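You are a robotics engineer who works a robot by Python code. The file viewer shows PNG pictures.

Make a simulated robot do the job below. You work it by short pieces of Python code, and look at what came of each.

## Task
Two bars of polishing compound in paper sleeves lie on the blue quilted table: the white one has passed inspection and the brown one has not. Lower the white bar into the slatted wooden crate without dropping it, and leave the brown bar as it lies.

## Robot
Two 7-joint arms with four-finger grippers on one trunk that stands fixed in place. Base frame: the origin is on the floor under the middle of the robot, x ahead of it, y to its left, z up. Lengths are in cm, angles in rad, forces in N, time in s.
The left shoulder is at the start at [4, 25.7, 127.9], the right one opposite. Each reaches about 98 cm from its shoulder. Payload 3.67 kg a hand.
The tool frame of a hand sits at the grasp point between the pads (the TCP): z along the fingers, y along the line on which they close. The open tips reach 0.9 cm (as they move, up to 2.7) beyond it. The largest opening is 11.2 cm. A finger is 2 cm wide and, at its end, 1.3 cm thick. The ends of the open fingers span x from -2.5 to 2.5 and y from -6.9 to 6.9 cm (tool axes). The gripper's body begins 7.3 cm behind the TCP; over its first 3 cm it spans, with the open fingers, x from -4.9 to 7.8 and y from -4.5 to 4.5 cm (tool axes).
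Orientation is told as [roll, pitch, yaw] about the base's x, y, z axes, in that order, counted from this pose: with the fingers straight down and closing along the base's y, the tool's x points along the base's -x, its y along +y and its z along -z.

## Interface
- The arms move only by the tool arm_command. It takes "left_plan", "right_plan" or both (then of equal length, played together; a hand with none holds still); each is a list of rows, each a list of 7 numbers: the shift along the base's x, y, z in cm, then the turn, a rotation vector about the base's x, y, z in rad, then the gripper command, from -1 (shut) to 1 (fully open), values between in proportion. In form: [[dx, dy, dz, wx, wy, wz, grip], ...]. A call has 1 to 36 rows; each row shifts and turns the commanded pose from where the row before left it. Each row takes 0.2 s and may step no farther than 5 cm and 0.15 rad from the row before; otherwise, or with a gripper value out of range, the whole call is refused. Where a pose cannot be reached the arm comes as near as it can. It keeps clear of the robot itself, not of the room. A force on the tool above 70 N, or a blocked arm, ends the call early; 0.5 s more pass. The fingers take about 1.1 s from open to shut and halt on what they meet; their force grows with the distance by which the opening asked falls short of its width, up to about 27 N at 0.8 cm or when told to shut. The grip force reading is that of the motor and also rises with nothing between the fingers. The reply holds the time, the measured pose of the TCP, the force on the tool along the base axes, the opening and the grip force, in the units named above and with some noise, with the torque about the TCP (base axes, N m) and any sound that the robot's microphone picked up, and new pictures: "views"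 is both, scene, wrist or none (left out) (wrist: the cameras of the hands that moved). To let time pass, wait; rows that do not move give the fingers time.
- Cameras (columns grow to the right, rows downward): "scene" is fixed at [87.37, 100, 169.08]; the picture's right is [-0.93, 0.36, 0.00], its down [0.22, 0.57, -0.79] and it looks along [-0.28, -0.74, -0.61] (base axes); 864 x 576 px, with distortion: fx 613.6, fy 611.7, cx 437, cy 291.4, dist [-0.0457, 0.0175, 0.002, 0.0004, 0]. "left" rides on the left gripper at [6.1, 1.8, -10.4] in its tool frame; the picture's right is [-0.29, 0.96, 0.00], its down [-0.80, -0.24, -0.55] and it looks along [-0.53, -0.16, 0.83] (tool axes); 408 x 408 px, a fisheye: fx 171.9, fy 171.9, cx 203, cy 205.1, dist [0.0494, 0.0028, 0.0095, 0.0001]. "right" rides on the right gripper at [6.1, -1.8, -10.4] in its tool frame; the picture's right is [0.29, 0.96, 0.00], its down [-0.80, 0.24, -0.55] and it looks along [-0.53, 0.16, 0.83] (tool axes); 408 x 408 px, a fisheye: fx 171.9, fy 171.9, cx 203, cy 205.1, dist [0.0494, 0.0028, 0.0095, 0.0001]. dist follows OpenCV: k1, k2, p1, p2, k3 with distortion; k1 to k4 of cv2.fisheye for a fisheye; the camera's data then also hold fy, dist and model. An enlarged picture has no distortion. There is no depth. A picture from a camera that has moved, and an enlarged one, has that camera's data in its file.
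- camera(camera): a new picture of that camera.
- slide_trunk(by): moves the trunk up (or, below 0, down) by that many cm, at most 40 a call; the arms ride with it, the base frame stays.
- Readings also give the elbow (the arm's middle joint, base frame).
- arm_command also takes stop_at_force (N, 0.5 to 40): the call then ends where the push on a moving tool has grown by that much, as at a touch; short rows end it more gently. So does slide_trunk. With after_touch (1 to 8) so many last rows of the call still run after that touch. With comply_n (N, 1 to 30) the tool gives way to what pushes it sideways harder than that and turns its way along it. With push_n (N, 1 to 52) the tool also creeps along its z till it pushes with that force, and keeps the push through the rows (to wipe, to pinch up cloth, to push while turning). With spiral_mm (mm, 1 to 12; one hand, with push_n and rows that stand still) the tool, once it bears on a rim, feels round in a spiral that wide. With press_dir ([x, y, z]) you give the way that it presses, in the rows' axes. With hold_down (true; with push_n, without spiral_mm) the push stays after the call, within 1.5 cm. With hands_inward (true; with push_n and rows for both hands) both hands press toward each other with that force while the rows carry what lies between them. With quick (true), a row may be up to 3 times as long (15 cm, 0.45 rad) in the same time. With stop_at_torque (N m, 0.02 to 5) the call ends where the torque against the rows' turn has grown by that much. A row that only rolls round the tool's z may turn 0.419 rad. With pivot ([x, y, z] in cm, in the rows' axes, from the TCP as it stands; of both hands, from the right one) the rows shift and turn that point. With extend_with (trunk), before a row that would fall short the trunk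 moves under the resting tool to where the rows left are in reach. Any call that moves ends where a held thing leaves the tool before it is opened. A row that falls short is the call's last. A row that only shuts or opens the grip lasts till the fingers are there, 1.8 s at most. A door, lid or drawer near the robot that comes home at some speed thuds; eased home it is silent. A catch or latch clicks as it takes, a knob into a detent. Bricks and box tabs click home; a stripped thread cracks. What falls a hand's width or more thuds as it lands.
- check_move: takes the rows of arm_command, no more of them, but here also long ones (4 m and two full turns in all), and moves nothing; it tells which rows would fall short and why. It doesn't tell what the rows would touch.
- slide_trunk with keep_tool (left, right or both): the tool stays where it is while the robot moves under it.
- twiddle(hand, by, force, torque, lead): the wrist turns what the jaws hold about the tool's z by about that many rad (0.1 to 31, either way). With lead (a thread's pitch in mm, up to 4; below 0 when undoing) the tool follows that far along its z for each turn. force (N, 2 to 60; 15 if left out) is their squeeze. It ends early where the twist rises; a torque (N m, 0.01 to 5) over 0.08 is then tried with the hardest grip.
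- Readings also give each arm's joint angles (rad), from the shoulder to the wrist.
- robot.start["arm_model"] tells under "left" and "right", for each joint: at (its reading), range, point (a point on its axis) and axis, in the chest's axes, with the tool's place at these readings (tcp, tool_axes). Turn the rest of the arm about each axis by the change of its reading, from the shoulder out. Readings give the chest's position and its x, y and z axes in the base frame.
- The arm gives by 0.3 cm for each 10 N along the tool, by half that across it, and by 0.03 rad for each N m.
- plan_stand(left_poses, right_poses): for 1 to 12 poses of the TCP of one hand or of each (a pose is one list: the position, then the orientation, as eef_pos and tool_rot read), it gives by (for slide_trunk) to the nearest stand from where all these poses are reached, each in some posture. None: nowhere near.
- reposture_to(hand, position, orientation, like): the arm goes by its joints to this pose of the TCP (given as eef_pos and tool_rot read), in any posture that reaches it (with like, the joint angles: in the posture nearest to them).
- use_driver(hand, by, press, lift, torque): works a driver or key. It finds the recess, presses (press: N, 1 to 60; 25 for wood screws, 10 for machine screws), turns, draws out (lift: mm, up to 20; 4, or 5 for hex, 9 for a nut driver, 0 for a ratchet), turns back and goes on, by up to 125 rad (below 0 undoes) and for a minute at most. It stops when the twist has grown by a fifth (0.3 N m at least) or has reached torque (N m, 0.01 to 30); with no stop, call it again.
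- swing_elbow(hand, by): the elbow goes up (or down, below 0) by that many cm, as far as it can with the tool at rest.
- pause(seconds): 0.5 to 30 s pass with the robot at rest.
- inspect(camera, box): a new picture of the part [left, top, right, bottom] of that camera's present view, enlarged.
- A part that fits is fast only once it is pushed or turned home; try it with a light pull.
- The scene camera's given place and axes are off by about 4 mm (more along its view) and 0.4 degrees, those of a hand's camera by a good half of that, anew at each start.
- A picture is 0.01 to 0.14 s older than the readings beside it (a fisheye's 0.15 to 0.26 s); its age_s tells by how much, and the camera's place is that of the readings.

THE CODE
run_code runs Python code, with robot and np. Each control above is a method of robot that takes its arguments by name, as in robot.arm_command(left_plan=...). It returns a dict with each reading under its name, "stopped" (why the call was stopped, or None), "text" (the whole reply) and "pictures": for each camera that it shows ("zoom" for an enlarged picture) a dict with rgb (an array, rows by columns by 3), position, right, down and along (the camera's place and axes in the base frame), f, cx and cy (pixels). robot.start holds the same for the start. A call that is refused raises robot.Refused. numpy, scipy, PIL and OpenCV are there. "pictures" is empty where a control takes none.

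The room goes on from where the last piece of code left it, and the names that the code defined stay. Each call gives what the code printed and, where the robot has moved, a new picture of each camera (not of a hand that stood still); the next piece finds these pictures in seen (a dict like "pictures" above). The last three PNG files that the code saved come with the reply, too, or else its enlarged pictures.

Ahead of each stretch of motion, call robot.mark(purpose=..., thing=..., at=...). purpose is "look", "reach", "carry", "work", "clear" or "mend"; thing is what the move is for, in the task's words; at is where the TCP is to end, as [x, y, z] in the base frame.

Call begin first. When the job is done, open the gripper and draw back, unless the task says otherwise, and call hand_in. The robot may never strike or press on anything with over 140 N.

Request:
begin()

```text
The code runs in /workdir/runs/start0.
time_s: 0.0
left_eef_pos: [40.88, 30.23, 130.37]
left_tool_rot: [-0.002, 0.002, 0.001]
left_contact_force: [1.0, 0.9, 0.4]
left_ft_torque: [0.02, -0.05, 0.02]
left_finger_gap: 11.22
left_finger_force: 0.1
left_joint angles: [-0.075, 2.159, 0.539, 2.066, -0.853, 1.623, -2.438]
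left_elbow: [8.57, 54.04, 148.22]
right_eef_pos: [50.73, -2.77, 134.43]
right_tool_rot: [-0.001, 0.0, 0.0]
right_contact_force: [0.1, 0.0, 0.4]
right_ft_torque: [-0.02, 0.02, 0.0]
right_finger_gap: 11.22
right_finger_force: 0.1
right_joint angles: [1.892, 0.387, -1.265, 1.52, -1.271, 1.997, -1.897]
right_elbow: [35.39, -36.14, 139.54]
trunk travel left (down, up): [-40.0, 11.4]
chest position: [0.56, 0.19, 127.8]
chest axes: [[1.0, -0.0002, -0.004], [0.0002, 1.0, -0.0012], [0.004, 0.0012, 1.0]]
at 0 s; pictures: scene, right, left
```

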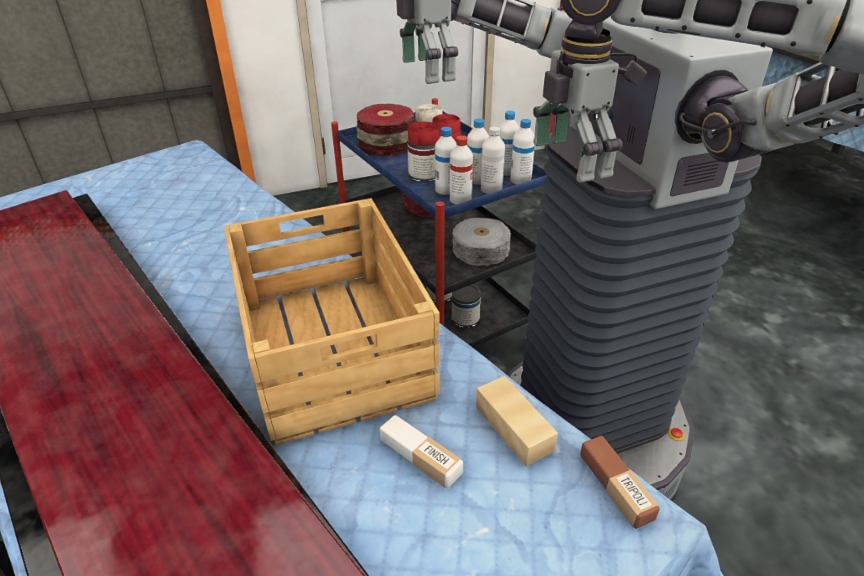

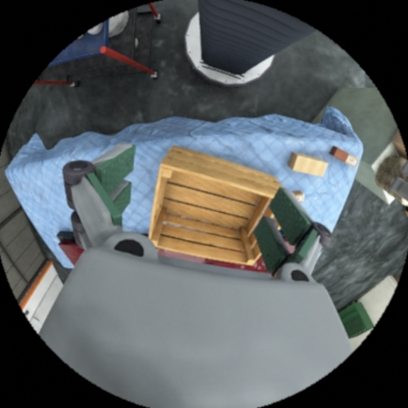

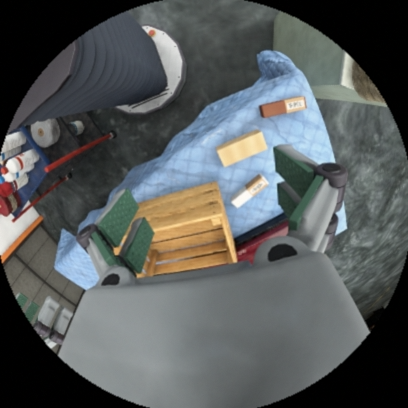

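```python
import pprint
S=robot.start
for k,v in S.items():
    if k not in('pictures',): print(k, v if k!='text' else '')
for c,p in S['pictures'].items():
    print(c,{k:v for k,v in p.items() if k!='rgb'})
z1=robot.inspect(camera='scene',box=[360,360,580,507])
z2=robot.inspect(camera='left',box=[200,120,290,220])
z3=robot.inspect(camera='scene',box=[200,180,480,460])
for z in (z1,z2,z3):
    p=z['pictures']['zoom']; print({k:v for k,v in p.items() if k!='rgb'}, p['rgb'].shape)
```

```text
stopped None
text 
time_s 0.0
left_eef_pos [40.88, 30.23, 130.37]
left_tool_rot [-0.002, 0.002, 0.001]
left_contact_force [1.0, 0.9, 0.4]
left_ft_torque [0.02, -0.05, 0.02]
left_finger_gap 11.22
left_finger_force 0.1
left_joint angles [-0.075, 2.159, 0.539, 2.066, -0.853, 1.623, -2.438]
left_elbow [8.57, 54.04, 148.22]
right_eef_pos [50.73, -2.77, 134.43]
right_tool_rot [-0.001, 0.0, 0.0]
right_contact_force [0.1, 0.0, 0.4]
right_ft_torque [-0.02, 0.02, 0.0]
right_finger_gap 11.22
right_finger_force 0.1
right_joint angles [1.892, 0.387, -1.265, 1.52, -1.271, 1.997, -1.897]
right_elbow [35.39, -36.14, 139.54]
trunk travel left (down, up) [-40.0, 11.4]
chest position [0.56, 0.19, 127.8]
chest axes [[1.0, -0.0002, -0.004], [0.0002, 1.0, -0.0012], [0.004, 0.0012, 1.0]]
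arm_model {'left': {'at': [-0.07592, 2.1595, 0.53878, 2.0656, -0.85294, 1.62298, -2.43875], 'range': [[-1.15192, 2.96706], [-0.40143, 2.56563], [-2.56563, 2.56563], [0.03491, 2.51327], [-2.86234, 2.86234], [-2.00713, 2.00713], [-3.00197, 3.00197]], 'point': [[3.49, 17.95, 0.13], [3.49, 25.5, 0.14], [3.91, 34.26, 5.99], [7.76, 53.78, 20.82], [18.97, 47.45, 23.68], [39.65, 29.91, 25.21], [39.69, 29.92, 19.71]], 'axis': [[0.0, -1.0, -0.0012], [0.9974, 0.0001, -0.0718], [-0.0399, -0.831, -0.5549], [0.4606, 0.4775, -0.7482], [-0.7614, 0.6458, -0.0566], [0.6466, 0.7628, 0.0057], [-0.007, -0.0015, 1.0]], 'slides': [False, False, False, False, False, False, False], 'tcp': [39.81, 29.94, 3.06], 'tool_axes': [[-1.0, 0.0003, -0.007], [0.0003, 1.0, 0.0015], [0.007, 0.0015, -1.0]]}, 'right': {'at': [1.89264, 0.38764, -1.26571, 1.52001, -1.27043, 1.99578, -1.89752], 'range': [[-1.15192, 2.96706], [-0.40143, 2.56563], [-2.56563, 2.56563], [0.03491, 2.51327], [-2.86234, 2.86234], [-2.00713, 2.00713], [-3.00197, 3.00197]], 'point': [[3.49, -18.26, 0.08], [3.49, -25.81, 0.08], [12.74, -29.8, 3.19], [35.11, -36.25, 11.77], [41.61, -26.59, 17.97], [49.48, -3.17, 29.26], [49.51, -3.16, 23.76]], 'axis': [[0.0, -1.0, -0.0012], [0.32, 0.0011, -0.9474], [0.8771, -0.3783, 0.2958], [-0.4128, -0.2792, 0.867], [0.2896, 0.8622, 0.4156], [-0.947, 0.3211, -0.0062], [0.007, 0.0013, -1.0]], 'slides': [False, False, False, False, False, False, False], 'tcp': [49.63, -3.14, 7.11], 'tool_axes': [[-1.0, 0.0002, -0.007], [0.0002, 1.0, 0.0014], [0.007, 0.0013, -1.0]]}}
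scene {'position': array([ 87.37, 100.  , 169.08]), 'right': array([-0.9337,  0.358 ,  0.    ]), 'down': array([ 0.2199,  0.5734, -0.7892]), 'along': array([-0.2826, -0.7369, -0.6141]), 'f': 613.6, 'cx': 437.0, 'cy': 291.4, 'fy': 611.7, 'dist': array([-0.0457,  0.0175,  0.002 ,  0.0004,  0.    ]), 'model': 'radial', 'age_s': 0.042}
right {'position': array([ 44.6 ,  -4.54, 144.85]), 'right': array([-0.2866,  0.958 ,  0.001 ]), 'down': array([0.7992, 0.2385, 0.5518]), 'along': array([ 0.5285,  0.1589, -0.834 ]), 'f': 171.9, 'cx': 203.0, 'cy': 205.1, 'fy': 171.9, 'dist': array([0.0494, 0.0028, 0.0095, 0.0001]), 'model': 'fisheye', 'age_s': 0.239}
left {'position': array([ 34.79,  32.06, 140.68]), 'right': array([ 0.2883,  0.9576, -0.0018]), 'down': array([ 0.798 , -0.2391,  0.5532]), 'along': array([ 0.5292, -0.1609, -0.8331]), 'f': 171.9, 'cx': 203.0, 'cy': 205.1, 'fy': 171.9, 'dist': array([0.0494, 0.0028, 0.0095, 0.0001]), 'model': 'fisheye', 'age_s': 0.214}
{'position': array([ 87.37, 100.  , 169.08]), 'right': array([-0.9337,  0.358 ,  0.    ]), 'down': array([ 0.2199,  0.5734, -0.7892]), 'along': array([-0.2826, -0.7369, -0.6141]), 'f': 2379.0, 'cx': 303.1, 'cy': -266.9, 'age_s': 0.042} (576, 864, 3)
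{'position': array([ 34.79,  32.06, 140.68]), 'right': array([ 0.2883,  0.9576, -0.0018]), 'down': array([ 0.798 , -0.2391,  0.5532]), 'along': array([ 0.5292, -0.1609, -0.8331]), 'f': 607.6, 'cx': 30.2, 'cy': 350.8, 'age_s': 0.214} (408, 408, 3)
{'position': array([ 87.37, 100.  , 169.08]), 'right': array([-0.9337,  0.358 ,  0.    ]), 'down': array([ 0.2199,  0.5734, -0.7892]), 'along': array([-0.2826, -0.7369, -0.6141]), 'f': 1247.1, 'cx': 631.2, 'cy': 229.6, 'age_s': 0.042} (576, 864, 3)
at 0 s; pictures: 002_zoom.png, 003_zoom.png, 004_zoom.png
```

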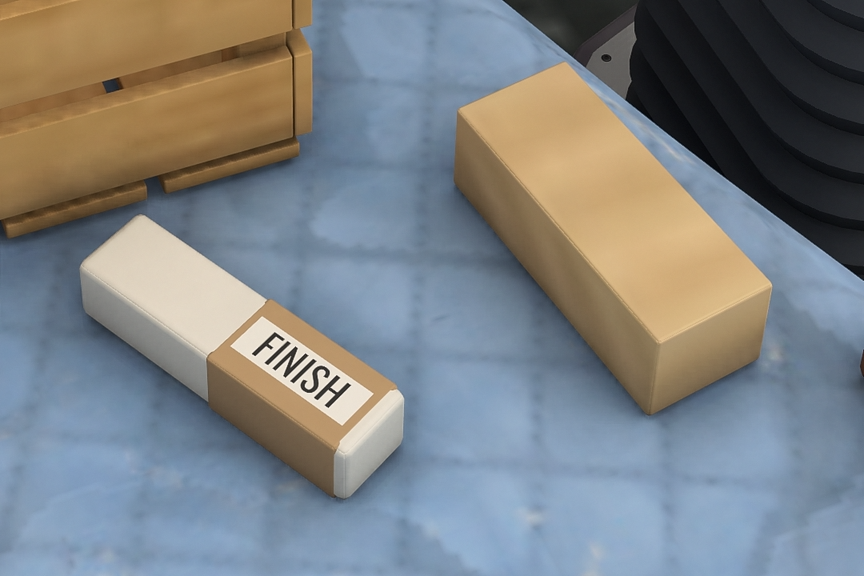

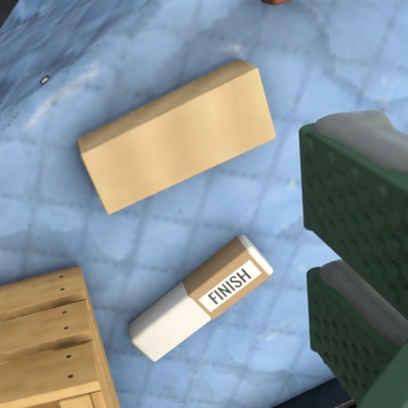

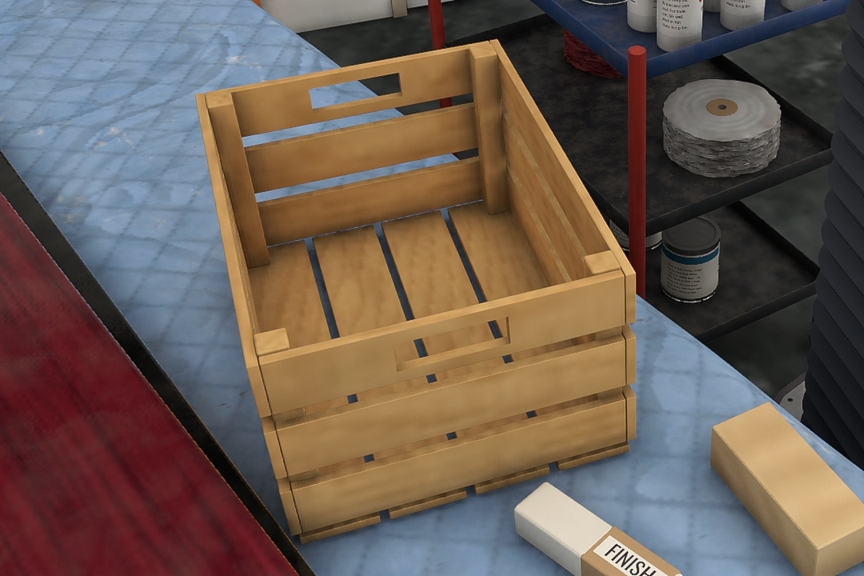

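```python
z4=robot.inspect(camera='left',box=[120,170,250,300])
z5=robot.inspect(camera='right',box=[140,130,300,290])
z6=robot.inspect(camera='left',box=[222,162,282,222])
for z in (z4,z5,z6):
    p=z['pictures']['zoom']; print({k:v for k,v in p.items() if k!='rgb'}, p['rgb'].shape)
from PIL import Image
for n,z in (('a4',z4),('a5',z5),('a6',z6)):
    Image.fromarray(z['pictures']['zoom']['rgb']).resize((816,816),Image.LANCZOS).save(n+'.png')
```

```text
{'position': array([ 34.79,  32.06, 140.68]), 'right': array([ 0.2883,  0.9576, -0.0018]), 'down': array([ 0.798 , -0.2391,  0.5532]), 'along': array([ 0.5292, -0.1609, -0.8331]), 'f': 465.1, 'cx': 265.1, 'cy': 103.8, 'age_s': 0.214} (408, 408, 3)
{'position': array([ 44.6 ,  -4.54, 144.85]), 'right': array([-0.2866,  0.958 ,  0.001 ]), 'down': array([0.7992, 0.2385, 0.5518]), 'along': array([ 0.5285,  0.1589, -0.834 ]), 'f': 371.0, 'cx': 155.3, 'cy': 189.5, 'age_s': 0.239} (408, 408, 3)
{'position': array([ 34.79,  32.06, 140.68]), 'right': array([ 0.2883,  0.9576, -0.0018]), 'down': array([ 0.798 , -0.2391,  0.5532]), 'along': array([ 0.5292, -0.1609, -0.8331]), 'f': 1053.3, 'cx': -117.4, 'cy': 291.7, 'age_s': 0.214} (408, 408, 3)
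at 0 s; pictures: a4.png, a5.png, a6.png
```

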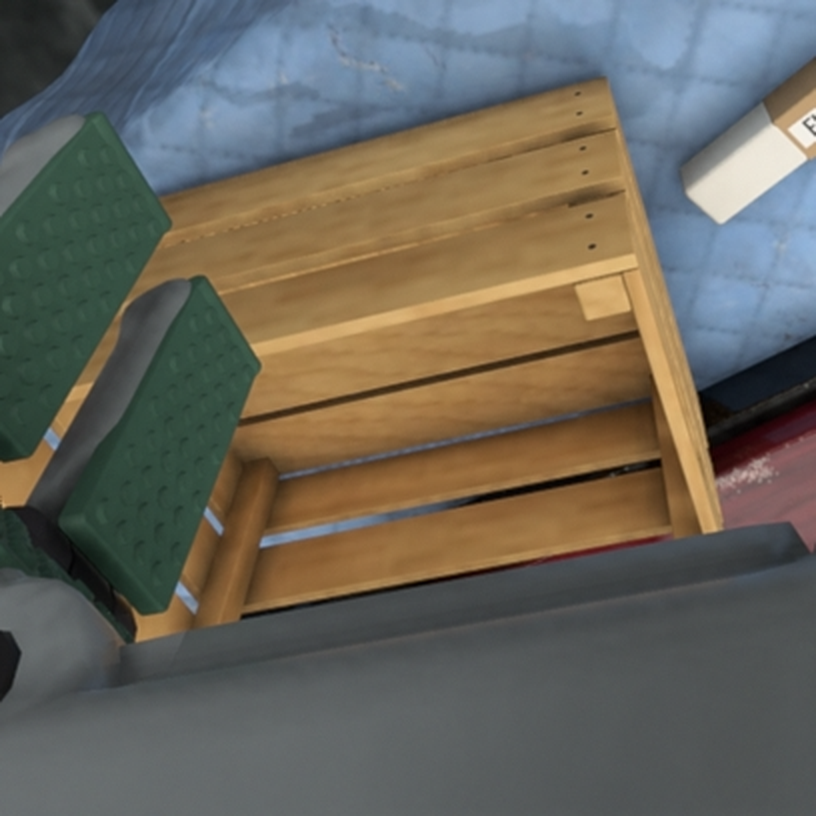

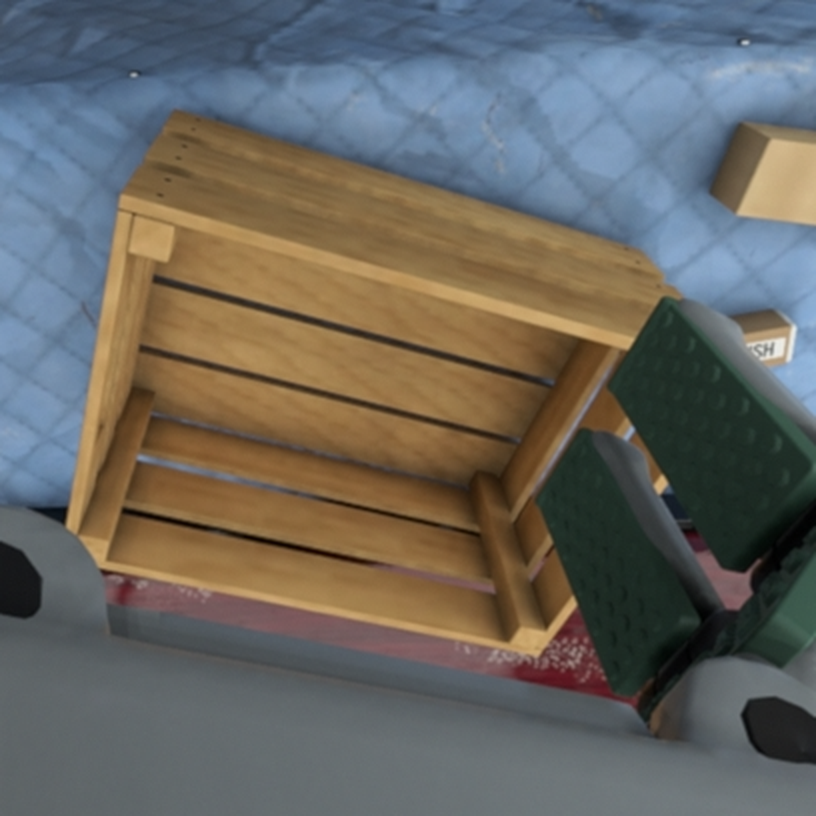

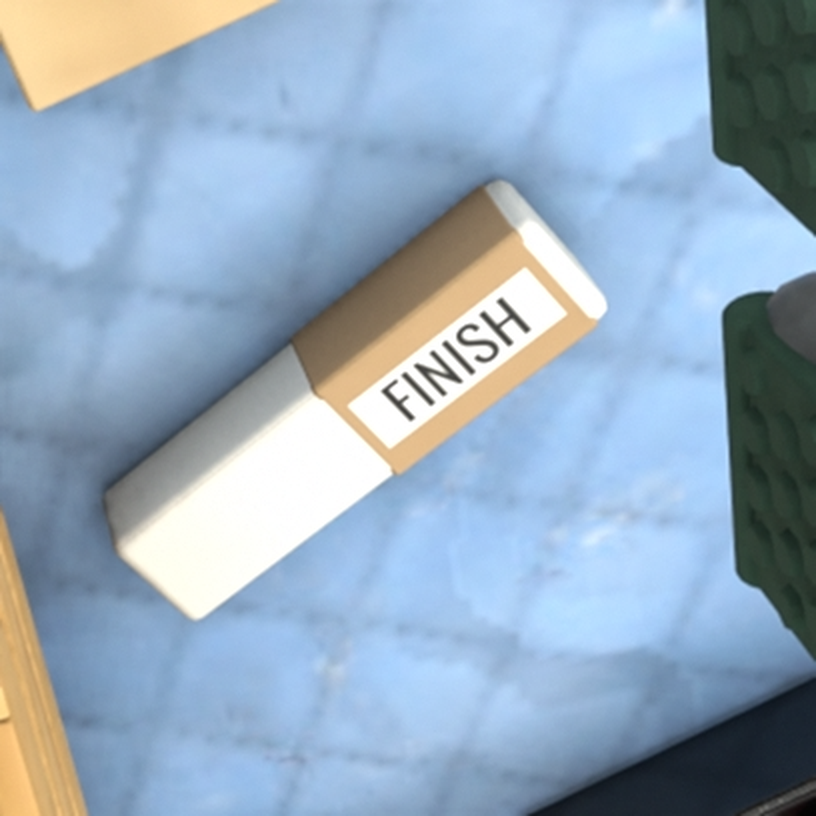

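```python
def P(z): return z['pictures']['zoom']
def ray(p,u,v,s=1):
    if s!=1: u=(u+.5)/s-.5; v=(v+.5)/s-.5
    d=p['along']+p['right']*(u-p['cx'])/p['f']+p['down']*(v-p['cy'])/p['f']
    return np.array(p['position'],float),d/np.linalg.norm(d)
def tri(*rs):
    A=np.zeros((3,3));b=np.zeros(3)
    for o,d in rs:
        M=np.eye(3)-np.outer(d,d);A+=M;b+=M@o
    x=np.linalg.solve(A,b)
    return x.round(2),[round(float(np.linalg.norm(np.cross(x-o,d))),2) for o,d in rs]
def onz(r,z):
    o,d=r;return (o+d*(z-o[2])/d[2]).round(2)
def proj(p,X):
    d=np.array(X)-p['position'];return np.array([p['cx']+p['f']*(d@p['right'])/(d@p['along']),p['cy']+p['f']*(d@p['down'])/(d@p['along'])])
for n,a,b in [('Fb',(231,347),(388,449)),('Ft',(263,316),(347,405)),('Ht',(373,392),(527,267)),('Hb',(341,425),(567,313)),('endt',(140,213),(118,548)),('endb',(80,264),(197,620))]:
    print(n,tri(ray(P(z1),*a),ray(P(z6),*b,2)))
print('block')
for a,b in [((458,109),(108,214)),((566,62),(82,153)),((772,285),(258,68)),((659,343),(276,136))]:
    print(tri(ray(P(z1),*a),ray(P(z2),*b)))
print('crate')
print('near robot, -y',tri(ray(P(z3),497,40),ray(P(z5),119,207,2)))
print('far, -y',tri(ray(P(z3),196,95),ray(P(z5),66,548,2)))
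print('far,+y',tri(ray(P(z3),246,365),ray(P(z5),540,655,2)))
print('near,+y',tri(ray(P(z3),635,274),ray(P(z4),637,256,2)))
print('post near +y', tri(ray(P(z3),602,262),ray(P(z4),602,297,2)))
print('post far +y', tri(ray(P(z3),271,341),ray(P(z5),531,640,2)))
print('post near -y', tri(ray(P(z3),482,49),ray(P(z5),152,240,2)))
print('near +y bottom', tri(ray(P(z3),636,437),ray(P(z4),606,77,2)))
print('far -y post foot', tri(ray(P(z3),269,264),ray(P(z5),154,392,2)))
```

```text
Fb (array([68.18, 40.56, 88.58]), [0.43, 0.43])
Ft (array([66.4 , 39.62, 88.65]), [0.41, 0.41])
Ht (array([63.57, 44.85, 88.66]), [0.41, 0.41])
Hb (array([65.34, 45.79, 88.55]), [0.4, 0.4])
endt (array([69.39, 32.46, 88.56]), [0.3, 0.3])
endb (array([72.64, 34.21, 88.51]), [0.28, 0.28])
block
(array([54.74, 33.18, 90.32]), [0.46, 0.46])
(array([49.  , 32.32, 90.37]), [0.5, 0.5])
(array([46.65, 46.78, 90.09]), [0.6, 0.6])
(array([52.3 , 47.69, 89.99]), [0.51, 0.51])
crate
near robot, -y (array([ 60.52,  -9.95, 106.55]), [0.69, 0.69])
far, -y (array([ 89.54, -10.41, 105.6 ]), [0.28, 0.28])
far,+y (array([ 90.1 ,  29.07, 105.93]), [0.07, 0.07])
near,+y (array([ 60.31,  29.56, 106.21]), [0.33, 0.33])
post near +y (array([ 62.21,  27.38, 106.27]), [0.26, 0.26])
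post far +y (array([ 88.13,  27.29, 106.16]), [0.19, 0.19])
post near -y (array([ 62.22,  -8.13, 106.64]), [0.29, 0.29])
near +y bottom (array([60.21, 29.43, 87.36]), [0.4, 0.4])
far -y post foot (array([86.85, -7.25, 86.64]), [0.24, 0.24])
at 0 s; pictures: none, as the robot has not moved
```

```python
from scipy.spatial.transform import Rotation as Rot
from scipy.optimize import least_squares
# bar corners
for n,uv in [('far t',(140,213)),('far b',(80,264)),('near t',(405,395)),('near b',(341,451))]:
    print(n,onz(ray(P(z1),*uv),88.6))
def height(p,top,bot,zt):
    X=onz(ray(p,*top),zt); o,d=ray(p,*bot)
    t=((X-o)[:2]@d[:2])/(d[:2]@d[:2]); return (o+t*d).round(2)
print(height(P(z1),(207,356),(208,401),88.6), height(P(z1),(659,343),(650,416),90.1), height(P(z1),(458,109),(455,184),90.3))
print(height(P(z3),(246,365),(301,543),106.0))
M=S['arm_model']['left']
def fk(q,chest=None,axes=None):
    chest=np.array(S['chest position'] if chest is None else chest); axes=np.array(S['chest axes'] if axes is None else axes)
    pts=np.array(M['point']+[M['tcp']],float); ax=np.array(M['axis'],float); T=np.array(M['tool_axes'],float)
    for i in range(7):
        R=Rot.from_rotvec(ax[i]/np.linalg.norm(ax[i])*(q[i]-M['at'][i])).as_matrix()
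        pts[i+1:]=(pts[i+1:]-pts[i])@R.T+pts[i]; ax[i+1:]=ax[i+1:]@R.T; T=T@R.T
    return chest+pts@axes, T@axes
print(fk(S['left_joint angles']))
p0=np.array(S['left_eef_pos'])
for yaw in (-1.075,2.066):
    g=np.array([67.5,39.9,88.3])
    rows=[list(np.array([67.5,39.9,112])-p0)+[0,0,yaw,1],[0,0,88.3-112,0,0,0,1],[0,0,26,0,0,0,1],[5,-28,0,0,0,0,1],[0,0,-25,0,0,0,1]]
    r=robot.check_move(left_plan=[[float(x) for x in r] for r in rows]); print(yaw,r)
```

```text
far t [69.24 32.79 88.6 ]
far b [72.5  34.56 88.6 ]
near t [62.13 45.74 88.6 ]
near b [65.55 47.29 88.6 ]
[69.03 41.03 85.59] [51.92 48.15 85.28] [54.4  33.6  85.31]
[89.42 29.2  85.43]
(array([[  4.05411   ,  18.139458  , 127.8945    ],
       [  4.05565914,  25.68947   , 127.89544   ],
       [  4.49511246,  34.45933333, 133.72928145],
       [  8.39367007,  54.00354332, 148.51483834],
       [ 19.60883016,  47.67134099, 151.34988491],
       [ 40.28334841,  30.12157525, 152.84277768],
       [ 40.30649892,  30.12349567, 147.34262422],
       [ 40.37548866,  30.11903978, 130.6921781 ]]), array([[-1.00002481e+00,  1.21637495e-04, -3.93647465e-03],
       [ 1.36820015e-04,  1.00000190e+00,  3.03622165e-05],
       [ 3.93627023e-03,  3.11428474e-05, -1.00002660e+00]]))
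-1.075 {'stopped': None, 'text': 'left hand would fall short: row 1, 2, 3, 4, 5 (row 1: joint 1, 7 at its end (1 is at the shoulder); short by 17.3 cm and 0.559 rad; another posture of the arm reaches the last pose; with extend_with the robot looks for a place from which the rows are in reach)', 'left hand would fall short': 'row 1, 2, 3, 4, 5 (row 1: joint 1, 7 at its end (1 is at the shoulder); short by 17.3 cm and 0.559 rad; another posture of the arm reaches the last pose; with extend_with the robot looks for a place from which the rows are in reach)', 'pictures': {}}
2.066 {'stopped': None, 'text': 'left hand would fall short: row 2, 3, 4, 5 (row 2: joint 1, 2 at its end (1 is at the shoulder); short by 6.6 cm and 0.0 rad; another posture of the arm reaches the last pose; with extend_with the robot looks for a place from which the rows are in reach)', 'left hand would fall short': 'row 2, 3, 4, 5 (row 2: joint 1, 2 at its end (1 is at the shoulder); short by 6.6 cm and 0.0 rad; another posture of the arm reaches the last pose; with extend_with the robot looks for a place from which the rows are in reach)', 'pictures': {}}
at 0 s; pictures: scene
```

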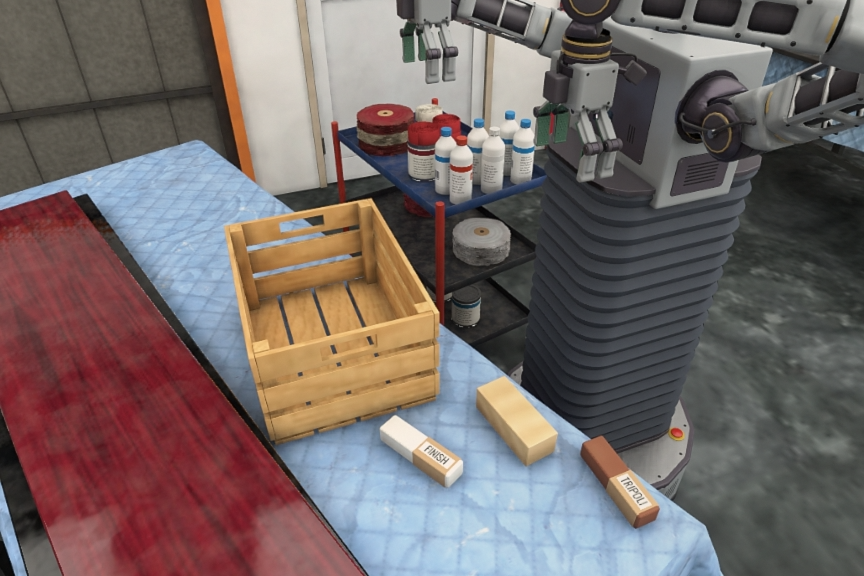

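```python
z7=robot.inspect(camera='scene',box=[480,0,780,200])
z8=robot.inspect(camera='scene',box=[350,0,560,140])
```

```text
at 0 s; pictures: 011_zoom.png, 012_zoom.png
```

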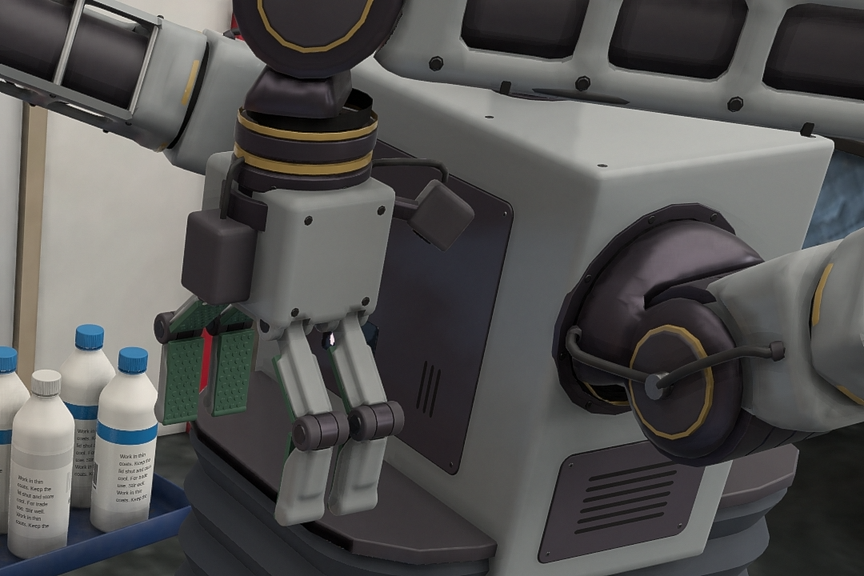

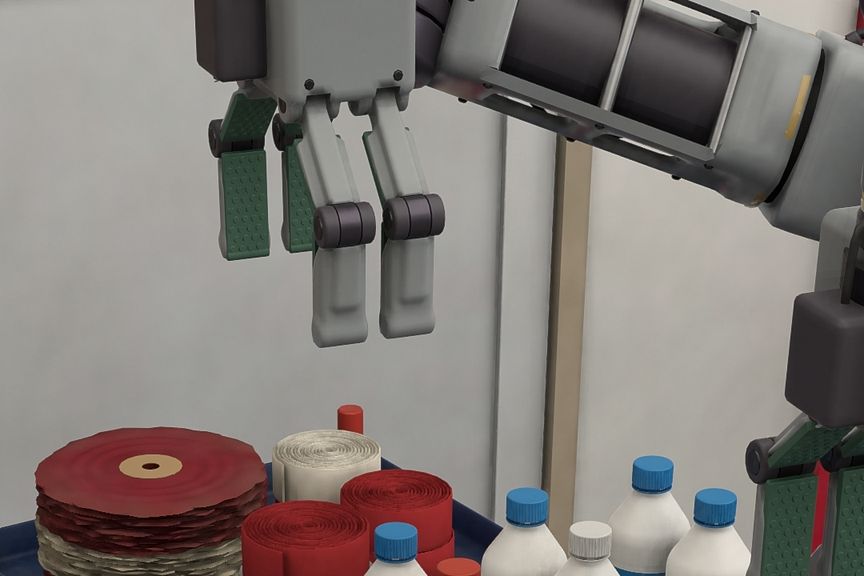

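```python
lo,hi=np.array(M['range']).T
def toolR(yaw,roll=0,pitch=0):
    R=Rot.from_euler('xyz',[roll,pitch,yaw]).as_matrix()
    return (R@np.diag([-1,1,-1.])).T  # rows = tool axes
def ik(pos,T,q0,dz=0,w=0.0):
    ch=np.array(S['chest position'])+[0,0,dz]
    def f(q):
        p,A=fk(q,ch)
        return np.r_[(p[-1]-pos),30*Rot.from_matrix(A.T@T).as_rotvec(),(w+1e-3)*(q-q0)]
    r=least_squares(f,np.clip(q0,lo+.011,hi-.011),bounds=(lo+.01,hi-.01))
    return r.x,np.linalg.norm(r.fun[:6])
q0=np.array(S['left_joint angles'])
rng=np.random.default_rng(0)
for yaw in (-1.075,2.066):
    sols=[]
    for i in range(60):
        q,e=ik(np.array([67.3,40.1,114]),toolR(yaw),rng.uniform(lo,hi))
        if e<0.1: sols.append(q)
    sols.sort(key=lambda q:np.abs(q-q0).sum())
    print('yaw',yaw)
    for q in sols[:25]:
        print(q.round(2),fk(q)[0][3].round(0),np.abs(q-q0).sum().round(1))
print(robot.plan_stand(left_poses=[[67.3,40.1,114,0,0,-1.075],[67.3,40.1,88.3,0,0,-1.075],[73,12,114,0,0,-1.075],[73,12,89.3,0,0,-1.075]]))
```

```text
yaw -1.075
[-0.91  2.47  0.62  1.22 -0.91  1.34  2.28] [ 28.  46. 143.] 7.1
[-0.85  2.55  0.45  1.22 -0.76  1.27  2.22] [ 29.  44. 146.] 7.2
[-0.85  2.56  0.45  1.22 -0.76  1.27  2.22] [ 29.  44. 146.] 7.2
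[-0.85  2.56  0.45  1.22 -0.76  1.27  2.22] [ 29.  44. 146.] 7.2
[-0.98  2.41  0.78  1.22 -1.04  1.4   2.33] [ 28.  48. 141.] 7.4
[-1.    2.39  0.81  1.22 -1.06  1.41  2.33] [ 28.  48. 141.] 7.5
[-1.02  2.38  0.85  1.22 -1.09  1.43  2.34] [ 28.  48. 140.] 7.5
[-0.92  2.46  0.64  1.22  2.21 -1.35 -0.85] [ 28.  46. 143.] 9.7
[-1.14  2.32  1.08  1.22  1.9  -1.52 -0.76] [ 28.  49. 137.] 10.2
[ 1.23  0.73 -0.76  1.22 -2.04  2.    2.34] [ 31.  47. 121.] 11.2
[ 1.23  0.73 -0.76  1.22 -2.04  2.    2.34] [ 31.  47. 121.] 11.2
[ 1.59  0.87 -1.4   1.22 -1.62  1.75  2.41] [ 29.  50. 129.] 11.5
[ 1.97 -0.37  2.01  1.22 -2.02 -1.45 -1.81] [ 36.  16. 140.] 11.8
[ 1.23  0.73 -0.76  1.22  1.1  -2.   -0.8 ] [ 31.  47. 121.] 12.1
[ 1.23  0.73 -0.76  1.22  1.1  -2.   -0.8 ] [ 31.  47. 121.] 12.1
[ 1.23  0.73 -0.76  1.22  1.1  -2.   -0.8 ] [ 31.  47. 121.] 12.1
[ 1.31 -0.3   0.91  1.22  2.04  2.    1.34] [ 38.  18. 121.] 12.1
[ 1.31 -0.3   0.91  1.22  2.04  2.    1.34] [ 38.  18. 121.] 12.1
[ 1.31 -0.3   0.91  1.22  2.04  2.    1.34] [ 38.  18. 121.] 12.1
[ 1.34 -0.32  0.97  1.22  1.98  1.97  1.32] [ 38.  17. 122.] 12.1
[ 1.38 -0.35  1.04  1.22  1.92  1.93  1.31] [ 38.  16. 123.] 12.1
[ 1.48 -0.39  1.22  1.22  1.76  1.84  1.28] [ 38.  15. 126.] 12.2
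[ 1.48 -0.39  1.22  1.22  1.76  1.84  1.28] [ 38.  15. 126.] 12.2
[ 1.48 -0.39  1.22  1.22  1.76  1.84  1.28] [ 38.  15. 126.] 12.2
[ 1.92 -0.39  1.93  1.22  1.19  1.49  1.32] [ 36.  15. 138.] 12.7
yaw 2.066
[-0.9   2.49  0.59  1.22 -0.88  1.33 -0.87] [ 28.  46. 144.] 3.9
[-0.92  2.46  0.64  1.22 -0.93  1.35 -0.85] [ 28.  46. 143.] 4.0
[-0.85  2.56  0.45  1.22 -0.76  1.27 -0.92] [ 29.  44. 146.] 4.1
[-0.85  2.56  0.45  1.22 -0.76  1.27 -0.92] [ 29.  44. 146.] 4.1
[-1.11  2.33  1.02  1.22 -1.2   1.49 -0.77] [ 28.  49. 138.] 4.7
[ 1.23  0.73 -0.76  1.22 -2.04  2.   -0.8 ] [ 31.  47. 121.] 8.1
[ 1.23  0.73 -0.76  1.22 -2.04  2.   -0.8 ] [ 31.  47. 121.] 8.1
[ 1.39  0.82 -1.06  1.22 -1.83  1.88 -0.75] [ 30.  49. 125.] 8.2
[ 1.45  0.84 -1.16  1.22 -1.77  1.84 -0.74] [ 30.  50. 126.] 8.2
[ 1.53  0.86 -1.3   1.22 -1.68  1.79 -0.73] [ 29.  50. 128.] 8.3
[ 1.74  0.87 -1.63  1.22 -1.49  1.67 -0.73] [ 29.  51. 132.] 8.5
[ 1.81  0.87 -1.74  1.22 -1.43  1.63 -0.73] [ 29.  50. 133.] 8.6
[ 1.86  0.86 -1.83  1.22 -1.38  1.6  -0.74] [ 29.  50. 134.] 8.7
[ 1.91  0.85 -1.91  1.22 -1.34  1.57 -0.75] [ 28.  50. 135.] 8.8
[ 1.92  0.85 -1.93  1.22 -1.32  1.56 -0.75] [ 28.  50. 136.] 8.8
[ 1.96  0.83 -2.    1.22 -1.28  1.54 -0.75] [ 28.  50. 137.] 9.0
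[ 1.31 -0.3   0.91  1.22  2.04  2.   -1.8 ] [ 38.  18. 121.] 9.0
[ 1.31 -0.3   0.91  1.22  2.04  2.   -1.8 ] [ 38.  18. 121.] 9.0
[ 1.31 -0.3   0.91  1.22  2.04  2.   -1.8 ] [ 38.  18. 121.] 9.0
[ 1.31 -0.3   0.91  1.22  2.04  2.   -1.8 ] [ 38.  18. 121.] 9.0
[ 1.39 -0.35  1.06  1.22  1.9   1.92 -1.84] [ 38.  16. 123.] 9.0
[ 1.48 -0.39  1.21  1.22  1.77  1.84 -1.86] [ 38.  15. 126.] 9.0
[ 2.24  0.66 -2.54  1.22 -0.9   1.33 -0.86] [ 28.  46. 144.] 9.6
[ 1.95 -0.38  1.99  1.22  1.14  1.46 -1.81] [ 36.  15. 139.] 9.6
[ 2.21 -0.18  2.49  1.22  0.65  1.24 -1.63] [ 34.  21. 147.] 10.1
{'stopped': None, 'text': 'by: None', 'by': None, 'pictures': {}}
at 0 s; pictures: scene
```

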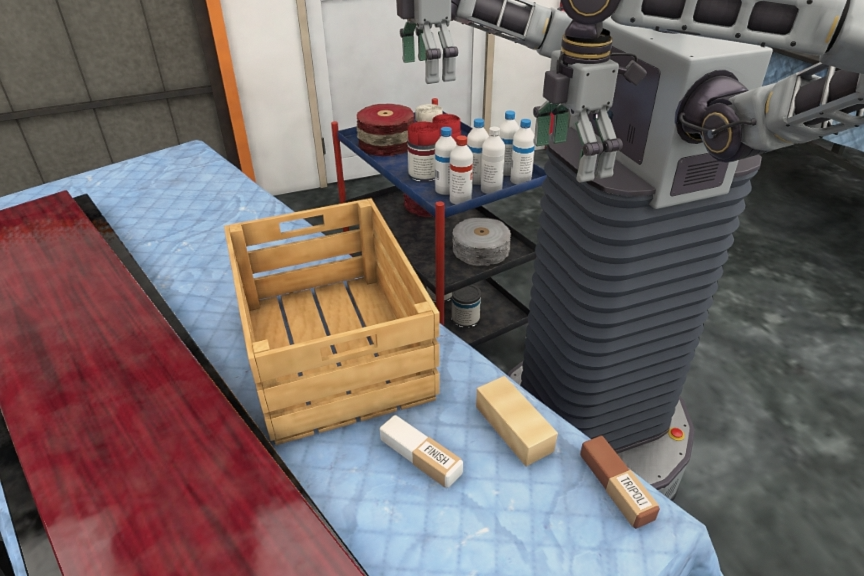

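```python
for yaw in (-1.075,2.066):
  for pos in [[67.3,40.1,114],[67.3,40.1,88.3],[73,12,114],[73,12,89.3],[71,15,114],[71,15,89.3],[70,16,89.3]]:
    r=robot.plan_stand(left_poses=[pos+[0,0,yaw]])
    q,e=ik(np.array(pos),toolR(yaw),np.array([1.7,.7,-1.7,1.1,-1.4,1.6,2.4 if yaw<0 else -.73]))
    print(yaw,pos,r['text'],q.round(2),round(e,2),fk(q)[0][3].round(0))
```

```text
-1.075 [67.3, 40.1, 114] by: 0.0 [ 1.78  0.87 -1.7   1.22 -1.45  1.65  2.41] 0.0 [ 29.  50. 133.]
-1.075 [67.3, 40.1, 88.3] by: -10.0 [ 1.43  0.8  -1.8   1.12 -1.51  1.23  2.38] 0.0 [ 30.  49. 123.]
-1.075 [73, 12, 114] by: 0.0 [ 1.74  0.27 -1.69  0.88 -1.4   1.62  2.67] 0.0 [ 38.  32. 133.]
-1.075 [73, 12, 89.3] by: -10.0 [ 1.42  0.2  -1.77  0.76 -1.5   1.3   2.63] 0.0 [ 39.  30. 122.]
-1.075 [71, 15, 114] by: 0.0 [ 1.76  0.4  -1.69  1.05 -1.4   1.62  2.71] 0.0 [ 37.  36. 134.]
-1.075 [71, 15, 89.3] by: -10.0 [ 1.43  0.34 -1.78  0.95 -1.53  1.29  2.68] 0.0 [ 38.  35. 123.]
-1.075 [70, 16, 89.3] by: -10.0 [ 1.44  0.39 -1.79  1.03 -1.54  1.28  2.71] 0.0 [ 37.  36. 123.]
2.066 [67.3, 40.1, 114] by: 0.0 [ 1.78  0.87 -1.7   1.22 -1.45  1.65 -0.73] 0.0 [ 29.  50. 133.]
2.066 [67.3, 40.1, 88.3] by: -10.0 [ 1.43  0.8  -1.8   1.12 -1.51  1.23 -0.76] 0.0 [ 30.  49. 123.]
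2.066 [73, 12, 114] by: 0.0 [ 1.74  0.27 -1.69  0.88 -1.4   1.62 -0.47] 0.0 [ 38.  32. 133.]
2.066 [73, 12, 89.3] by: -10.0 [ 1.42  0.2  -1.77  0.76 -1.51  1.3  -0.52] 0.0 [ 39.  30. 122.]
2.066 [71, 15, 114] by: 0.0 [ 1.76  0.4  -1.69  1.05 -1.4   1.62 -0.43] 0.0 [ 37.  36. 134.]
2.066 [71, 15, 89.3] by: -10.0 [ 1.43  0.34 -1.78  0.95 -1.53  1.29 -0.46] 0.0 [ 38.  35. 123.]
2.066 [70, 16, 89.3] by: -10.0 [ 1.44  0.39 -1.79  1.03 -1.54  1.28 -0.44] 0.0 [ 37.  36. 123.]
at 0 s; pictures: scene
```

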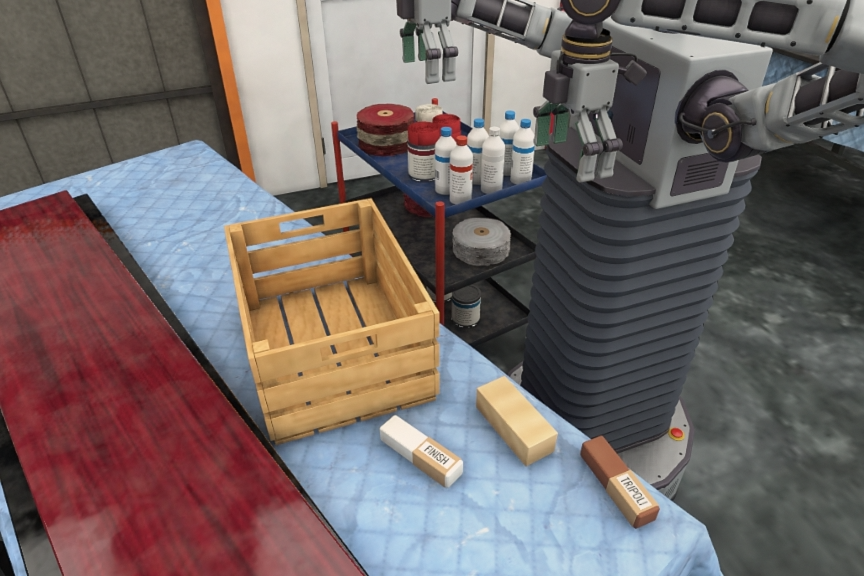

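```python
goal=np.array([67.3,40.1,116])
for seed in ([1.9,.85,-1.9,1.2,-1.35,1.6,2.4],[1.6,.85,-1.4,1.2,-1.6,1.7,2.4],[1.78,0.87,-1.7,1.22,1.69,-1.65,-0.73]):
    q1,e=ik(goal,toolR(-1.075),np.array(seed)); print(q1.round(2),e.round(3))
    for t in np.linspace(0,1,9):
        p,A=fk(q0+(q1-q0)*t)
        print('  ',round(t,2),'tcp',p[-1].round(0),'wr',p[5].round(0),'el',p[3].round(0),'z',A[2].round(2))
for yaw in (-1.075,):
    print(robot.plan_stand(left_poses=[[67.3,40.1,114,0,0,yaw],[67.3,40.1,88.3,0,0,yaw]])['text'])
    print(robot.plan_stand(left_poses=[[71,15,114,0,0,yaw],[71,15,89.3,0,0,yaw]])['text'])
    print(robot.plan_stand(left_poses=[[67.3,40.1,88.3,0,0,yaw],[71,15,89.3,0,0,yaw]])['text'])
    for z in (92,96,100,104,108,112,116,120): print(z,robot.plan_stand(left_poses=[[67.3,40.1,z,0,0,yaw]])['text'])
```

```text
[ 1.92  0.84 -1.88  1.2  -1.34  1.61  2.39] 0.0
   0.0 tcp [ 40.  30. 131.] wr [ 40.  30. 153.] el [  8.  54. 149.] z [ 0.  0. -1.]
   0.12 tcp [ 43.  39. 131.] wr [ 41.  43. 153.] el [  5.  57. 143.] z [ 0.09 -0.15 -0.98]
   0.25 tcp [ 44.  46. 128.] wr [ 41.  53. 149.] el [  3.  60. 137.] z [ 0.14 -0.3  -0.94]
   0.38 tcp [ 47.  49. 123.] wr [ 43.  59. 143.] el [  5.  61. 131.] z [ 0.16 -0.42 -0.89]
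   0.5 tcp [ 51.  49. 118.] wr [ 48.  60. 137.] el [  9.  61. 127.] z [ 0.12 -0.5  -0.86]
   0.62 tcp [ 55.  45. 114.] wr [ 54.  57. 133.] el [ 15.  59. 125.] z [ 0.05 -0.51 -0.86]
   0.75 tcp [ 60.  41. 112.] wr [ 60.  51. 132.] el [ 21.  57. 126.] z [-0.01 -0.43 -0.9 ]
   0.88 tcp [ 64.  39. 112.] wr [ 64.  45. 134.] el [ 25.  54. 130.] z [-0.04 -0.26 -0.97]
   1.0 tcp [ 67.  40. 116.] wr [ 67.  40. 138.] el [ 29.  50. 136.] z [ 0.  0. -1.]
[ 1.63  0.86 -1.41  1.2  -1.61  1.78  2.41] 0.0
   0.0 tcp [ 40.  30. 131.] wr [ 40.  30. 153.] el [  8.  54. 149.] z [ 0.  0. -1.]
   0.12 tcp [ 43.  39. 132.] wr [ 40.  42. 154.] el [  5.  57. 144.] z [ 0.1  -0.11 -0.99]
   0.25 tcp [ 44.  47. 130.] wr [ 41.  51. 151.] el [  4.  60. 138.] z [ 0.16 -0.22 -0.96]
   0.38 tcp [ 47.  51. 126.] wr [ 43.  58. 146.] el [  5.  61. 132.] z [ 0.18 -0.31 -0.93]
   0.5 tcp [ 50.  52. 121.] wr [ 46.  60. 141.] el [  9.  61. 127.] z [ 0.16 -0.37 -0.92]
   0.62 tcp [ 54.  50. 116.] wr [ 52.  59. 137.] el [ 14.  59. 125.] z [ 0.1  -0.39 -0.92]
   0.75 tcp [ 59.  47. 114.] wr [ 58.  54. 135.] el [ 19.  57. 124.] z [ 0.04 -0.34 -0.94]
   0.88 tcp [ 63.  43. 114.] wr [ 63.  47. 135.] el [ 25.  54. 126.] z [-0.   -0.21 -0.98]
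   1.0 tcp [ 67.  40. 116.] wr [ 67.  40. 138.] el [ 29.  50. 130.] z [ 0.  0. -1.]
[ 1.81  0.86 -1.69  1.2   1.69 -1.68 -0.74] 0.0
   0.0 tcp [ 40.  30. 131.] wr [ 40.  30. 153.] el [  8.  54. 149.] z [ 0.  0. -1.]
   0.12 tcp [ 46.  29. 137.] wr [ 41.  42. 153.] el [  5.  57. 143.] z [ 0.27 -0.61 -0.74]
   0.25 tcp [ 54.  35. 146.] wr [ 41.  52. 150.] el [  4.  60. 138.] z [ 0.59 -0.79 -0.17]
   0.38 tcp [ 61.  47. 151.] wr [ 43.  58. 145.] el [  5.  61. 132.] z [ 0.82 -0.5   0.27]
   0.5 tcp [ 68.  58. 145.] wr [ 47.  60. 139.] el [  9.  61. 127.] z [ 0.96 -0.07  0.28]
   0.62 tcp [ 75.  61. 133.] wr [ 53.  58. 135.] el [ 14.  59. 125.] z [ 0.98  0.16 -0.09]
   0.75 tcp [ 77.  55. 121.] wr [ 59.  52. 133.] el [ 20.  57. 126.] z [ 0.82  0.13 -0.55]
   0.88 tcp [ 74.  46. 115.] wr [ 64.  46. 134.] el [ 25.  54. 128.] z [ 0.46  0.02 -0.89]
   1.0 tcp [ 67.  40. 116.] wr [ 67.  40. 138.] el [ 29.  50. 133.] z [ 0.  0. -1.]
by: 0.0
by: 0.0
by: -10.0
92 by: -10.0
96 by: -10.0
100 by: 0.0
104 by: 0.0
108 by: 0.0
112 by: 0.0
116 by: 10.0
120 by: 10.0
at 0 s; pictures: scene
```

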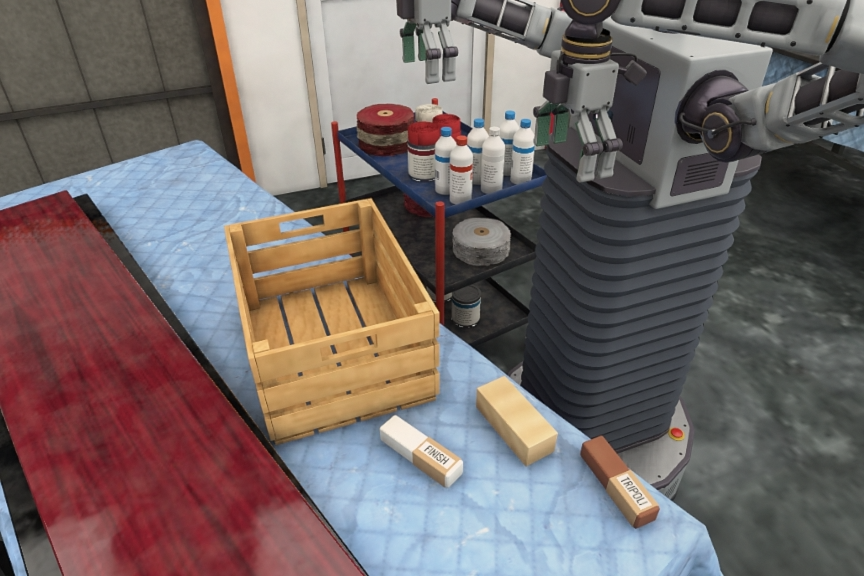

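```python
def show(r):
    for k in ('stopped','time_s','left_eef_pos','left_tool_rot','left_contact_force','left_ft_torque','left_finger_gap','left_finger_force','left_joint angles','left_elbow','chest position','right_eef_pos'):
        if k in r: print(k,r[k])
robot.mark(purpose='reach',thing='white bar',at=[67.3,40.1,88.4])
r=robot.reposture_to(hand='left',position=[67.3,40.1,114.0],orientation=[0,0,-1.07],like=[1.88,.85,-1.85,1.22,-1.36,1.58,2.4])
print(r['text'])
```

```text
time_s: 10.1
left_eef_pos: [67.15, 39.97, 114.08]
left_tool_rot: [0.002, -0.004, -1.07]
left_contact_force: [0.2, -0.4, 0.3]
left_ft_torque: [0.03, 0.0, -0.03]
left_finger_gap: 11.22
left_finger_force: 0.1
left_joint angles: [1.852, 0.883, -1.796, 1.255, -1.403, 1.614, 2.426]
left_elbow: [27.94, 50.6, 134.0]
right_eef_pos: [50.71, -2.77, 134.43]
right_tool_rot: [-0.001, 0.0, 0.0]
right_contact_force: [-0.4, 0.2, 0.1]
right_ft_torque: [-0.01, -0.01, 0.03]
right_finger_gap: 11.22
right_finger_force: 0.2
right_joint angles: [1.89, 0.389, -1.262, 1.525, -1.271, 1.998, -1.892]
right_elbow: [35.39, -36.14, 139.54]
trunk travel left (down, up): [-40.0, 11.4]
chest position: [0.6, 0.24, 127.8]
chest axes: [[1.0, 0.0, -0.0052], [0.0, 1.0, -0.0013], [0.0052, 0.0013, 1.0]]
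at 10 s; pictures: scene, left
```

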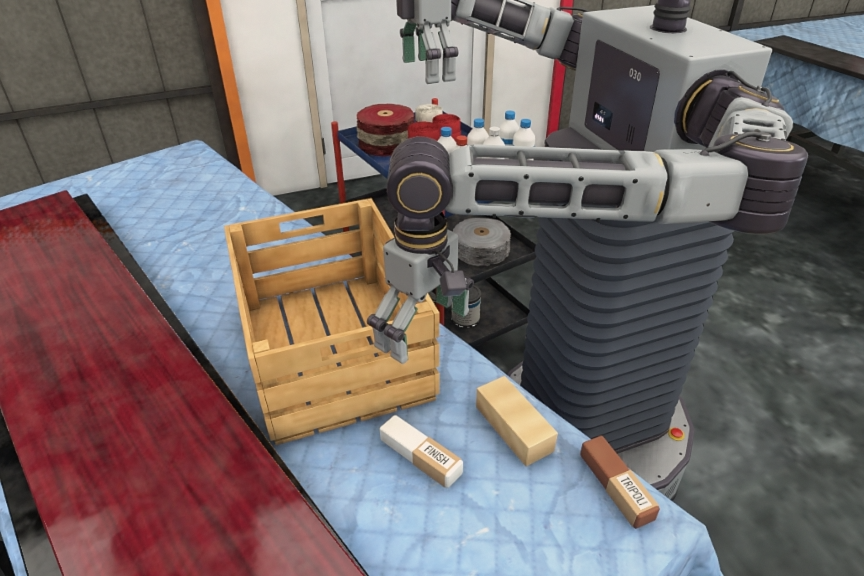

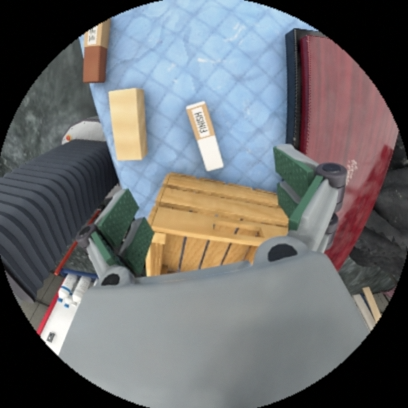

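```python
z9=robot.inspect(camera='left',box=[163,93,247,177])
Image.fromarray(P(z9)['rgb']).resize((816,816),Image.LANCZOS).save('a9.png')
z10=robot.inspect(camera='left',box=[135,150,305,290])
Image.fromarray(P(z10)['rgb']).resize((816,816),Image.LANCZOS).save('a10.png')
print({k:v for k,v in P(z9).items() if k!='rgb'})
rows=[[0,0,-25.7,0,0,0,.4],[0,0,26,0,0,0,-1],[5,-28,0,0,0,0,-1],[0,0,-25,0,0,0,-1],[0,0,27,0,0,0,0]]
print(robot.check_move(left_plan=rows)['text'])
```

```text
{'position': array([ 65.91,  46.37, 124.26]), 'right': array([0.9786, 0.2056, 0.0024]), 'down': array([ 0.1697, -0.8141,  0.5554]), 'along': array([ 0.1162, -0.543 , -0.8316]), 'f': 687.2, 'cx': 194.1, 'cy': 521.1, 'age_s': 0.197}
every row is in reach
at 10 s; pictures: scene, a9.png, a10.png
```

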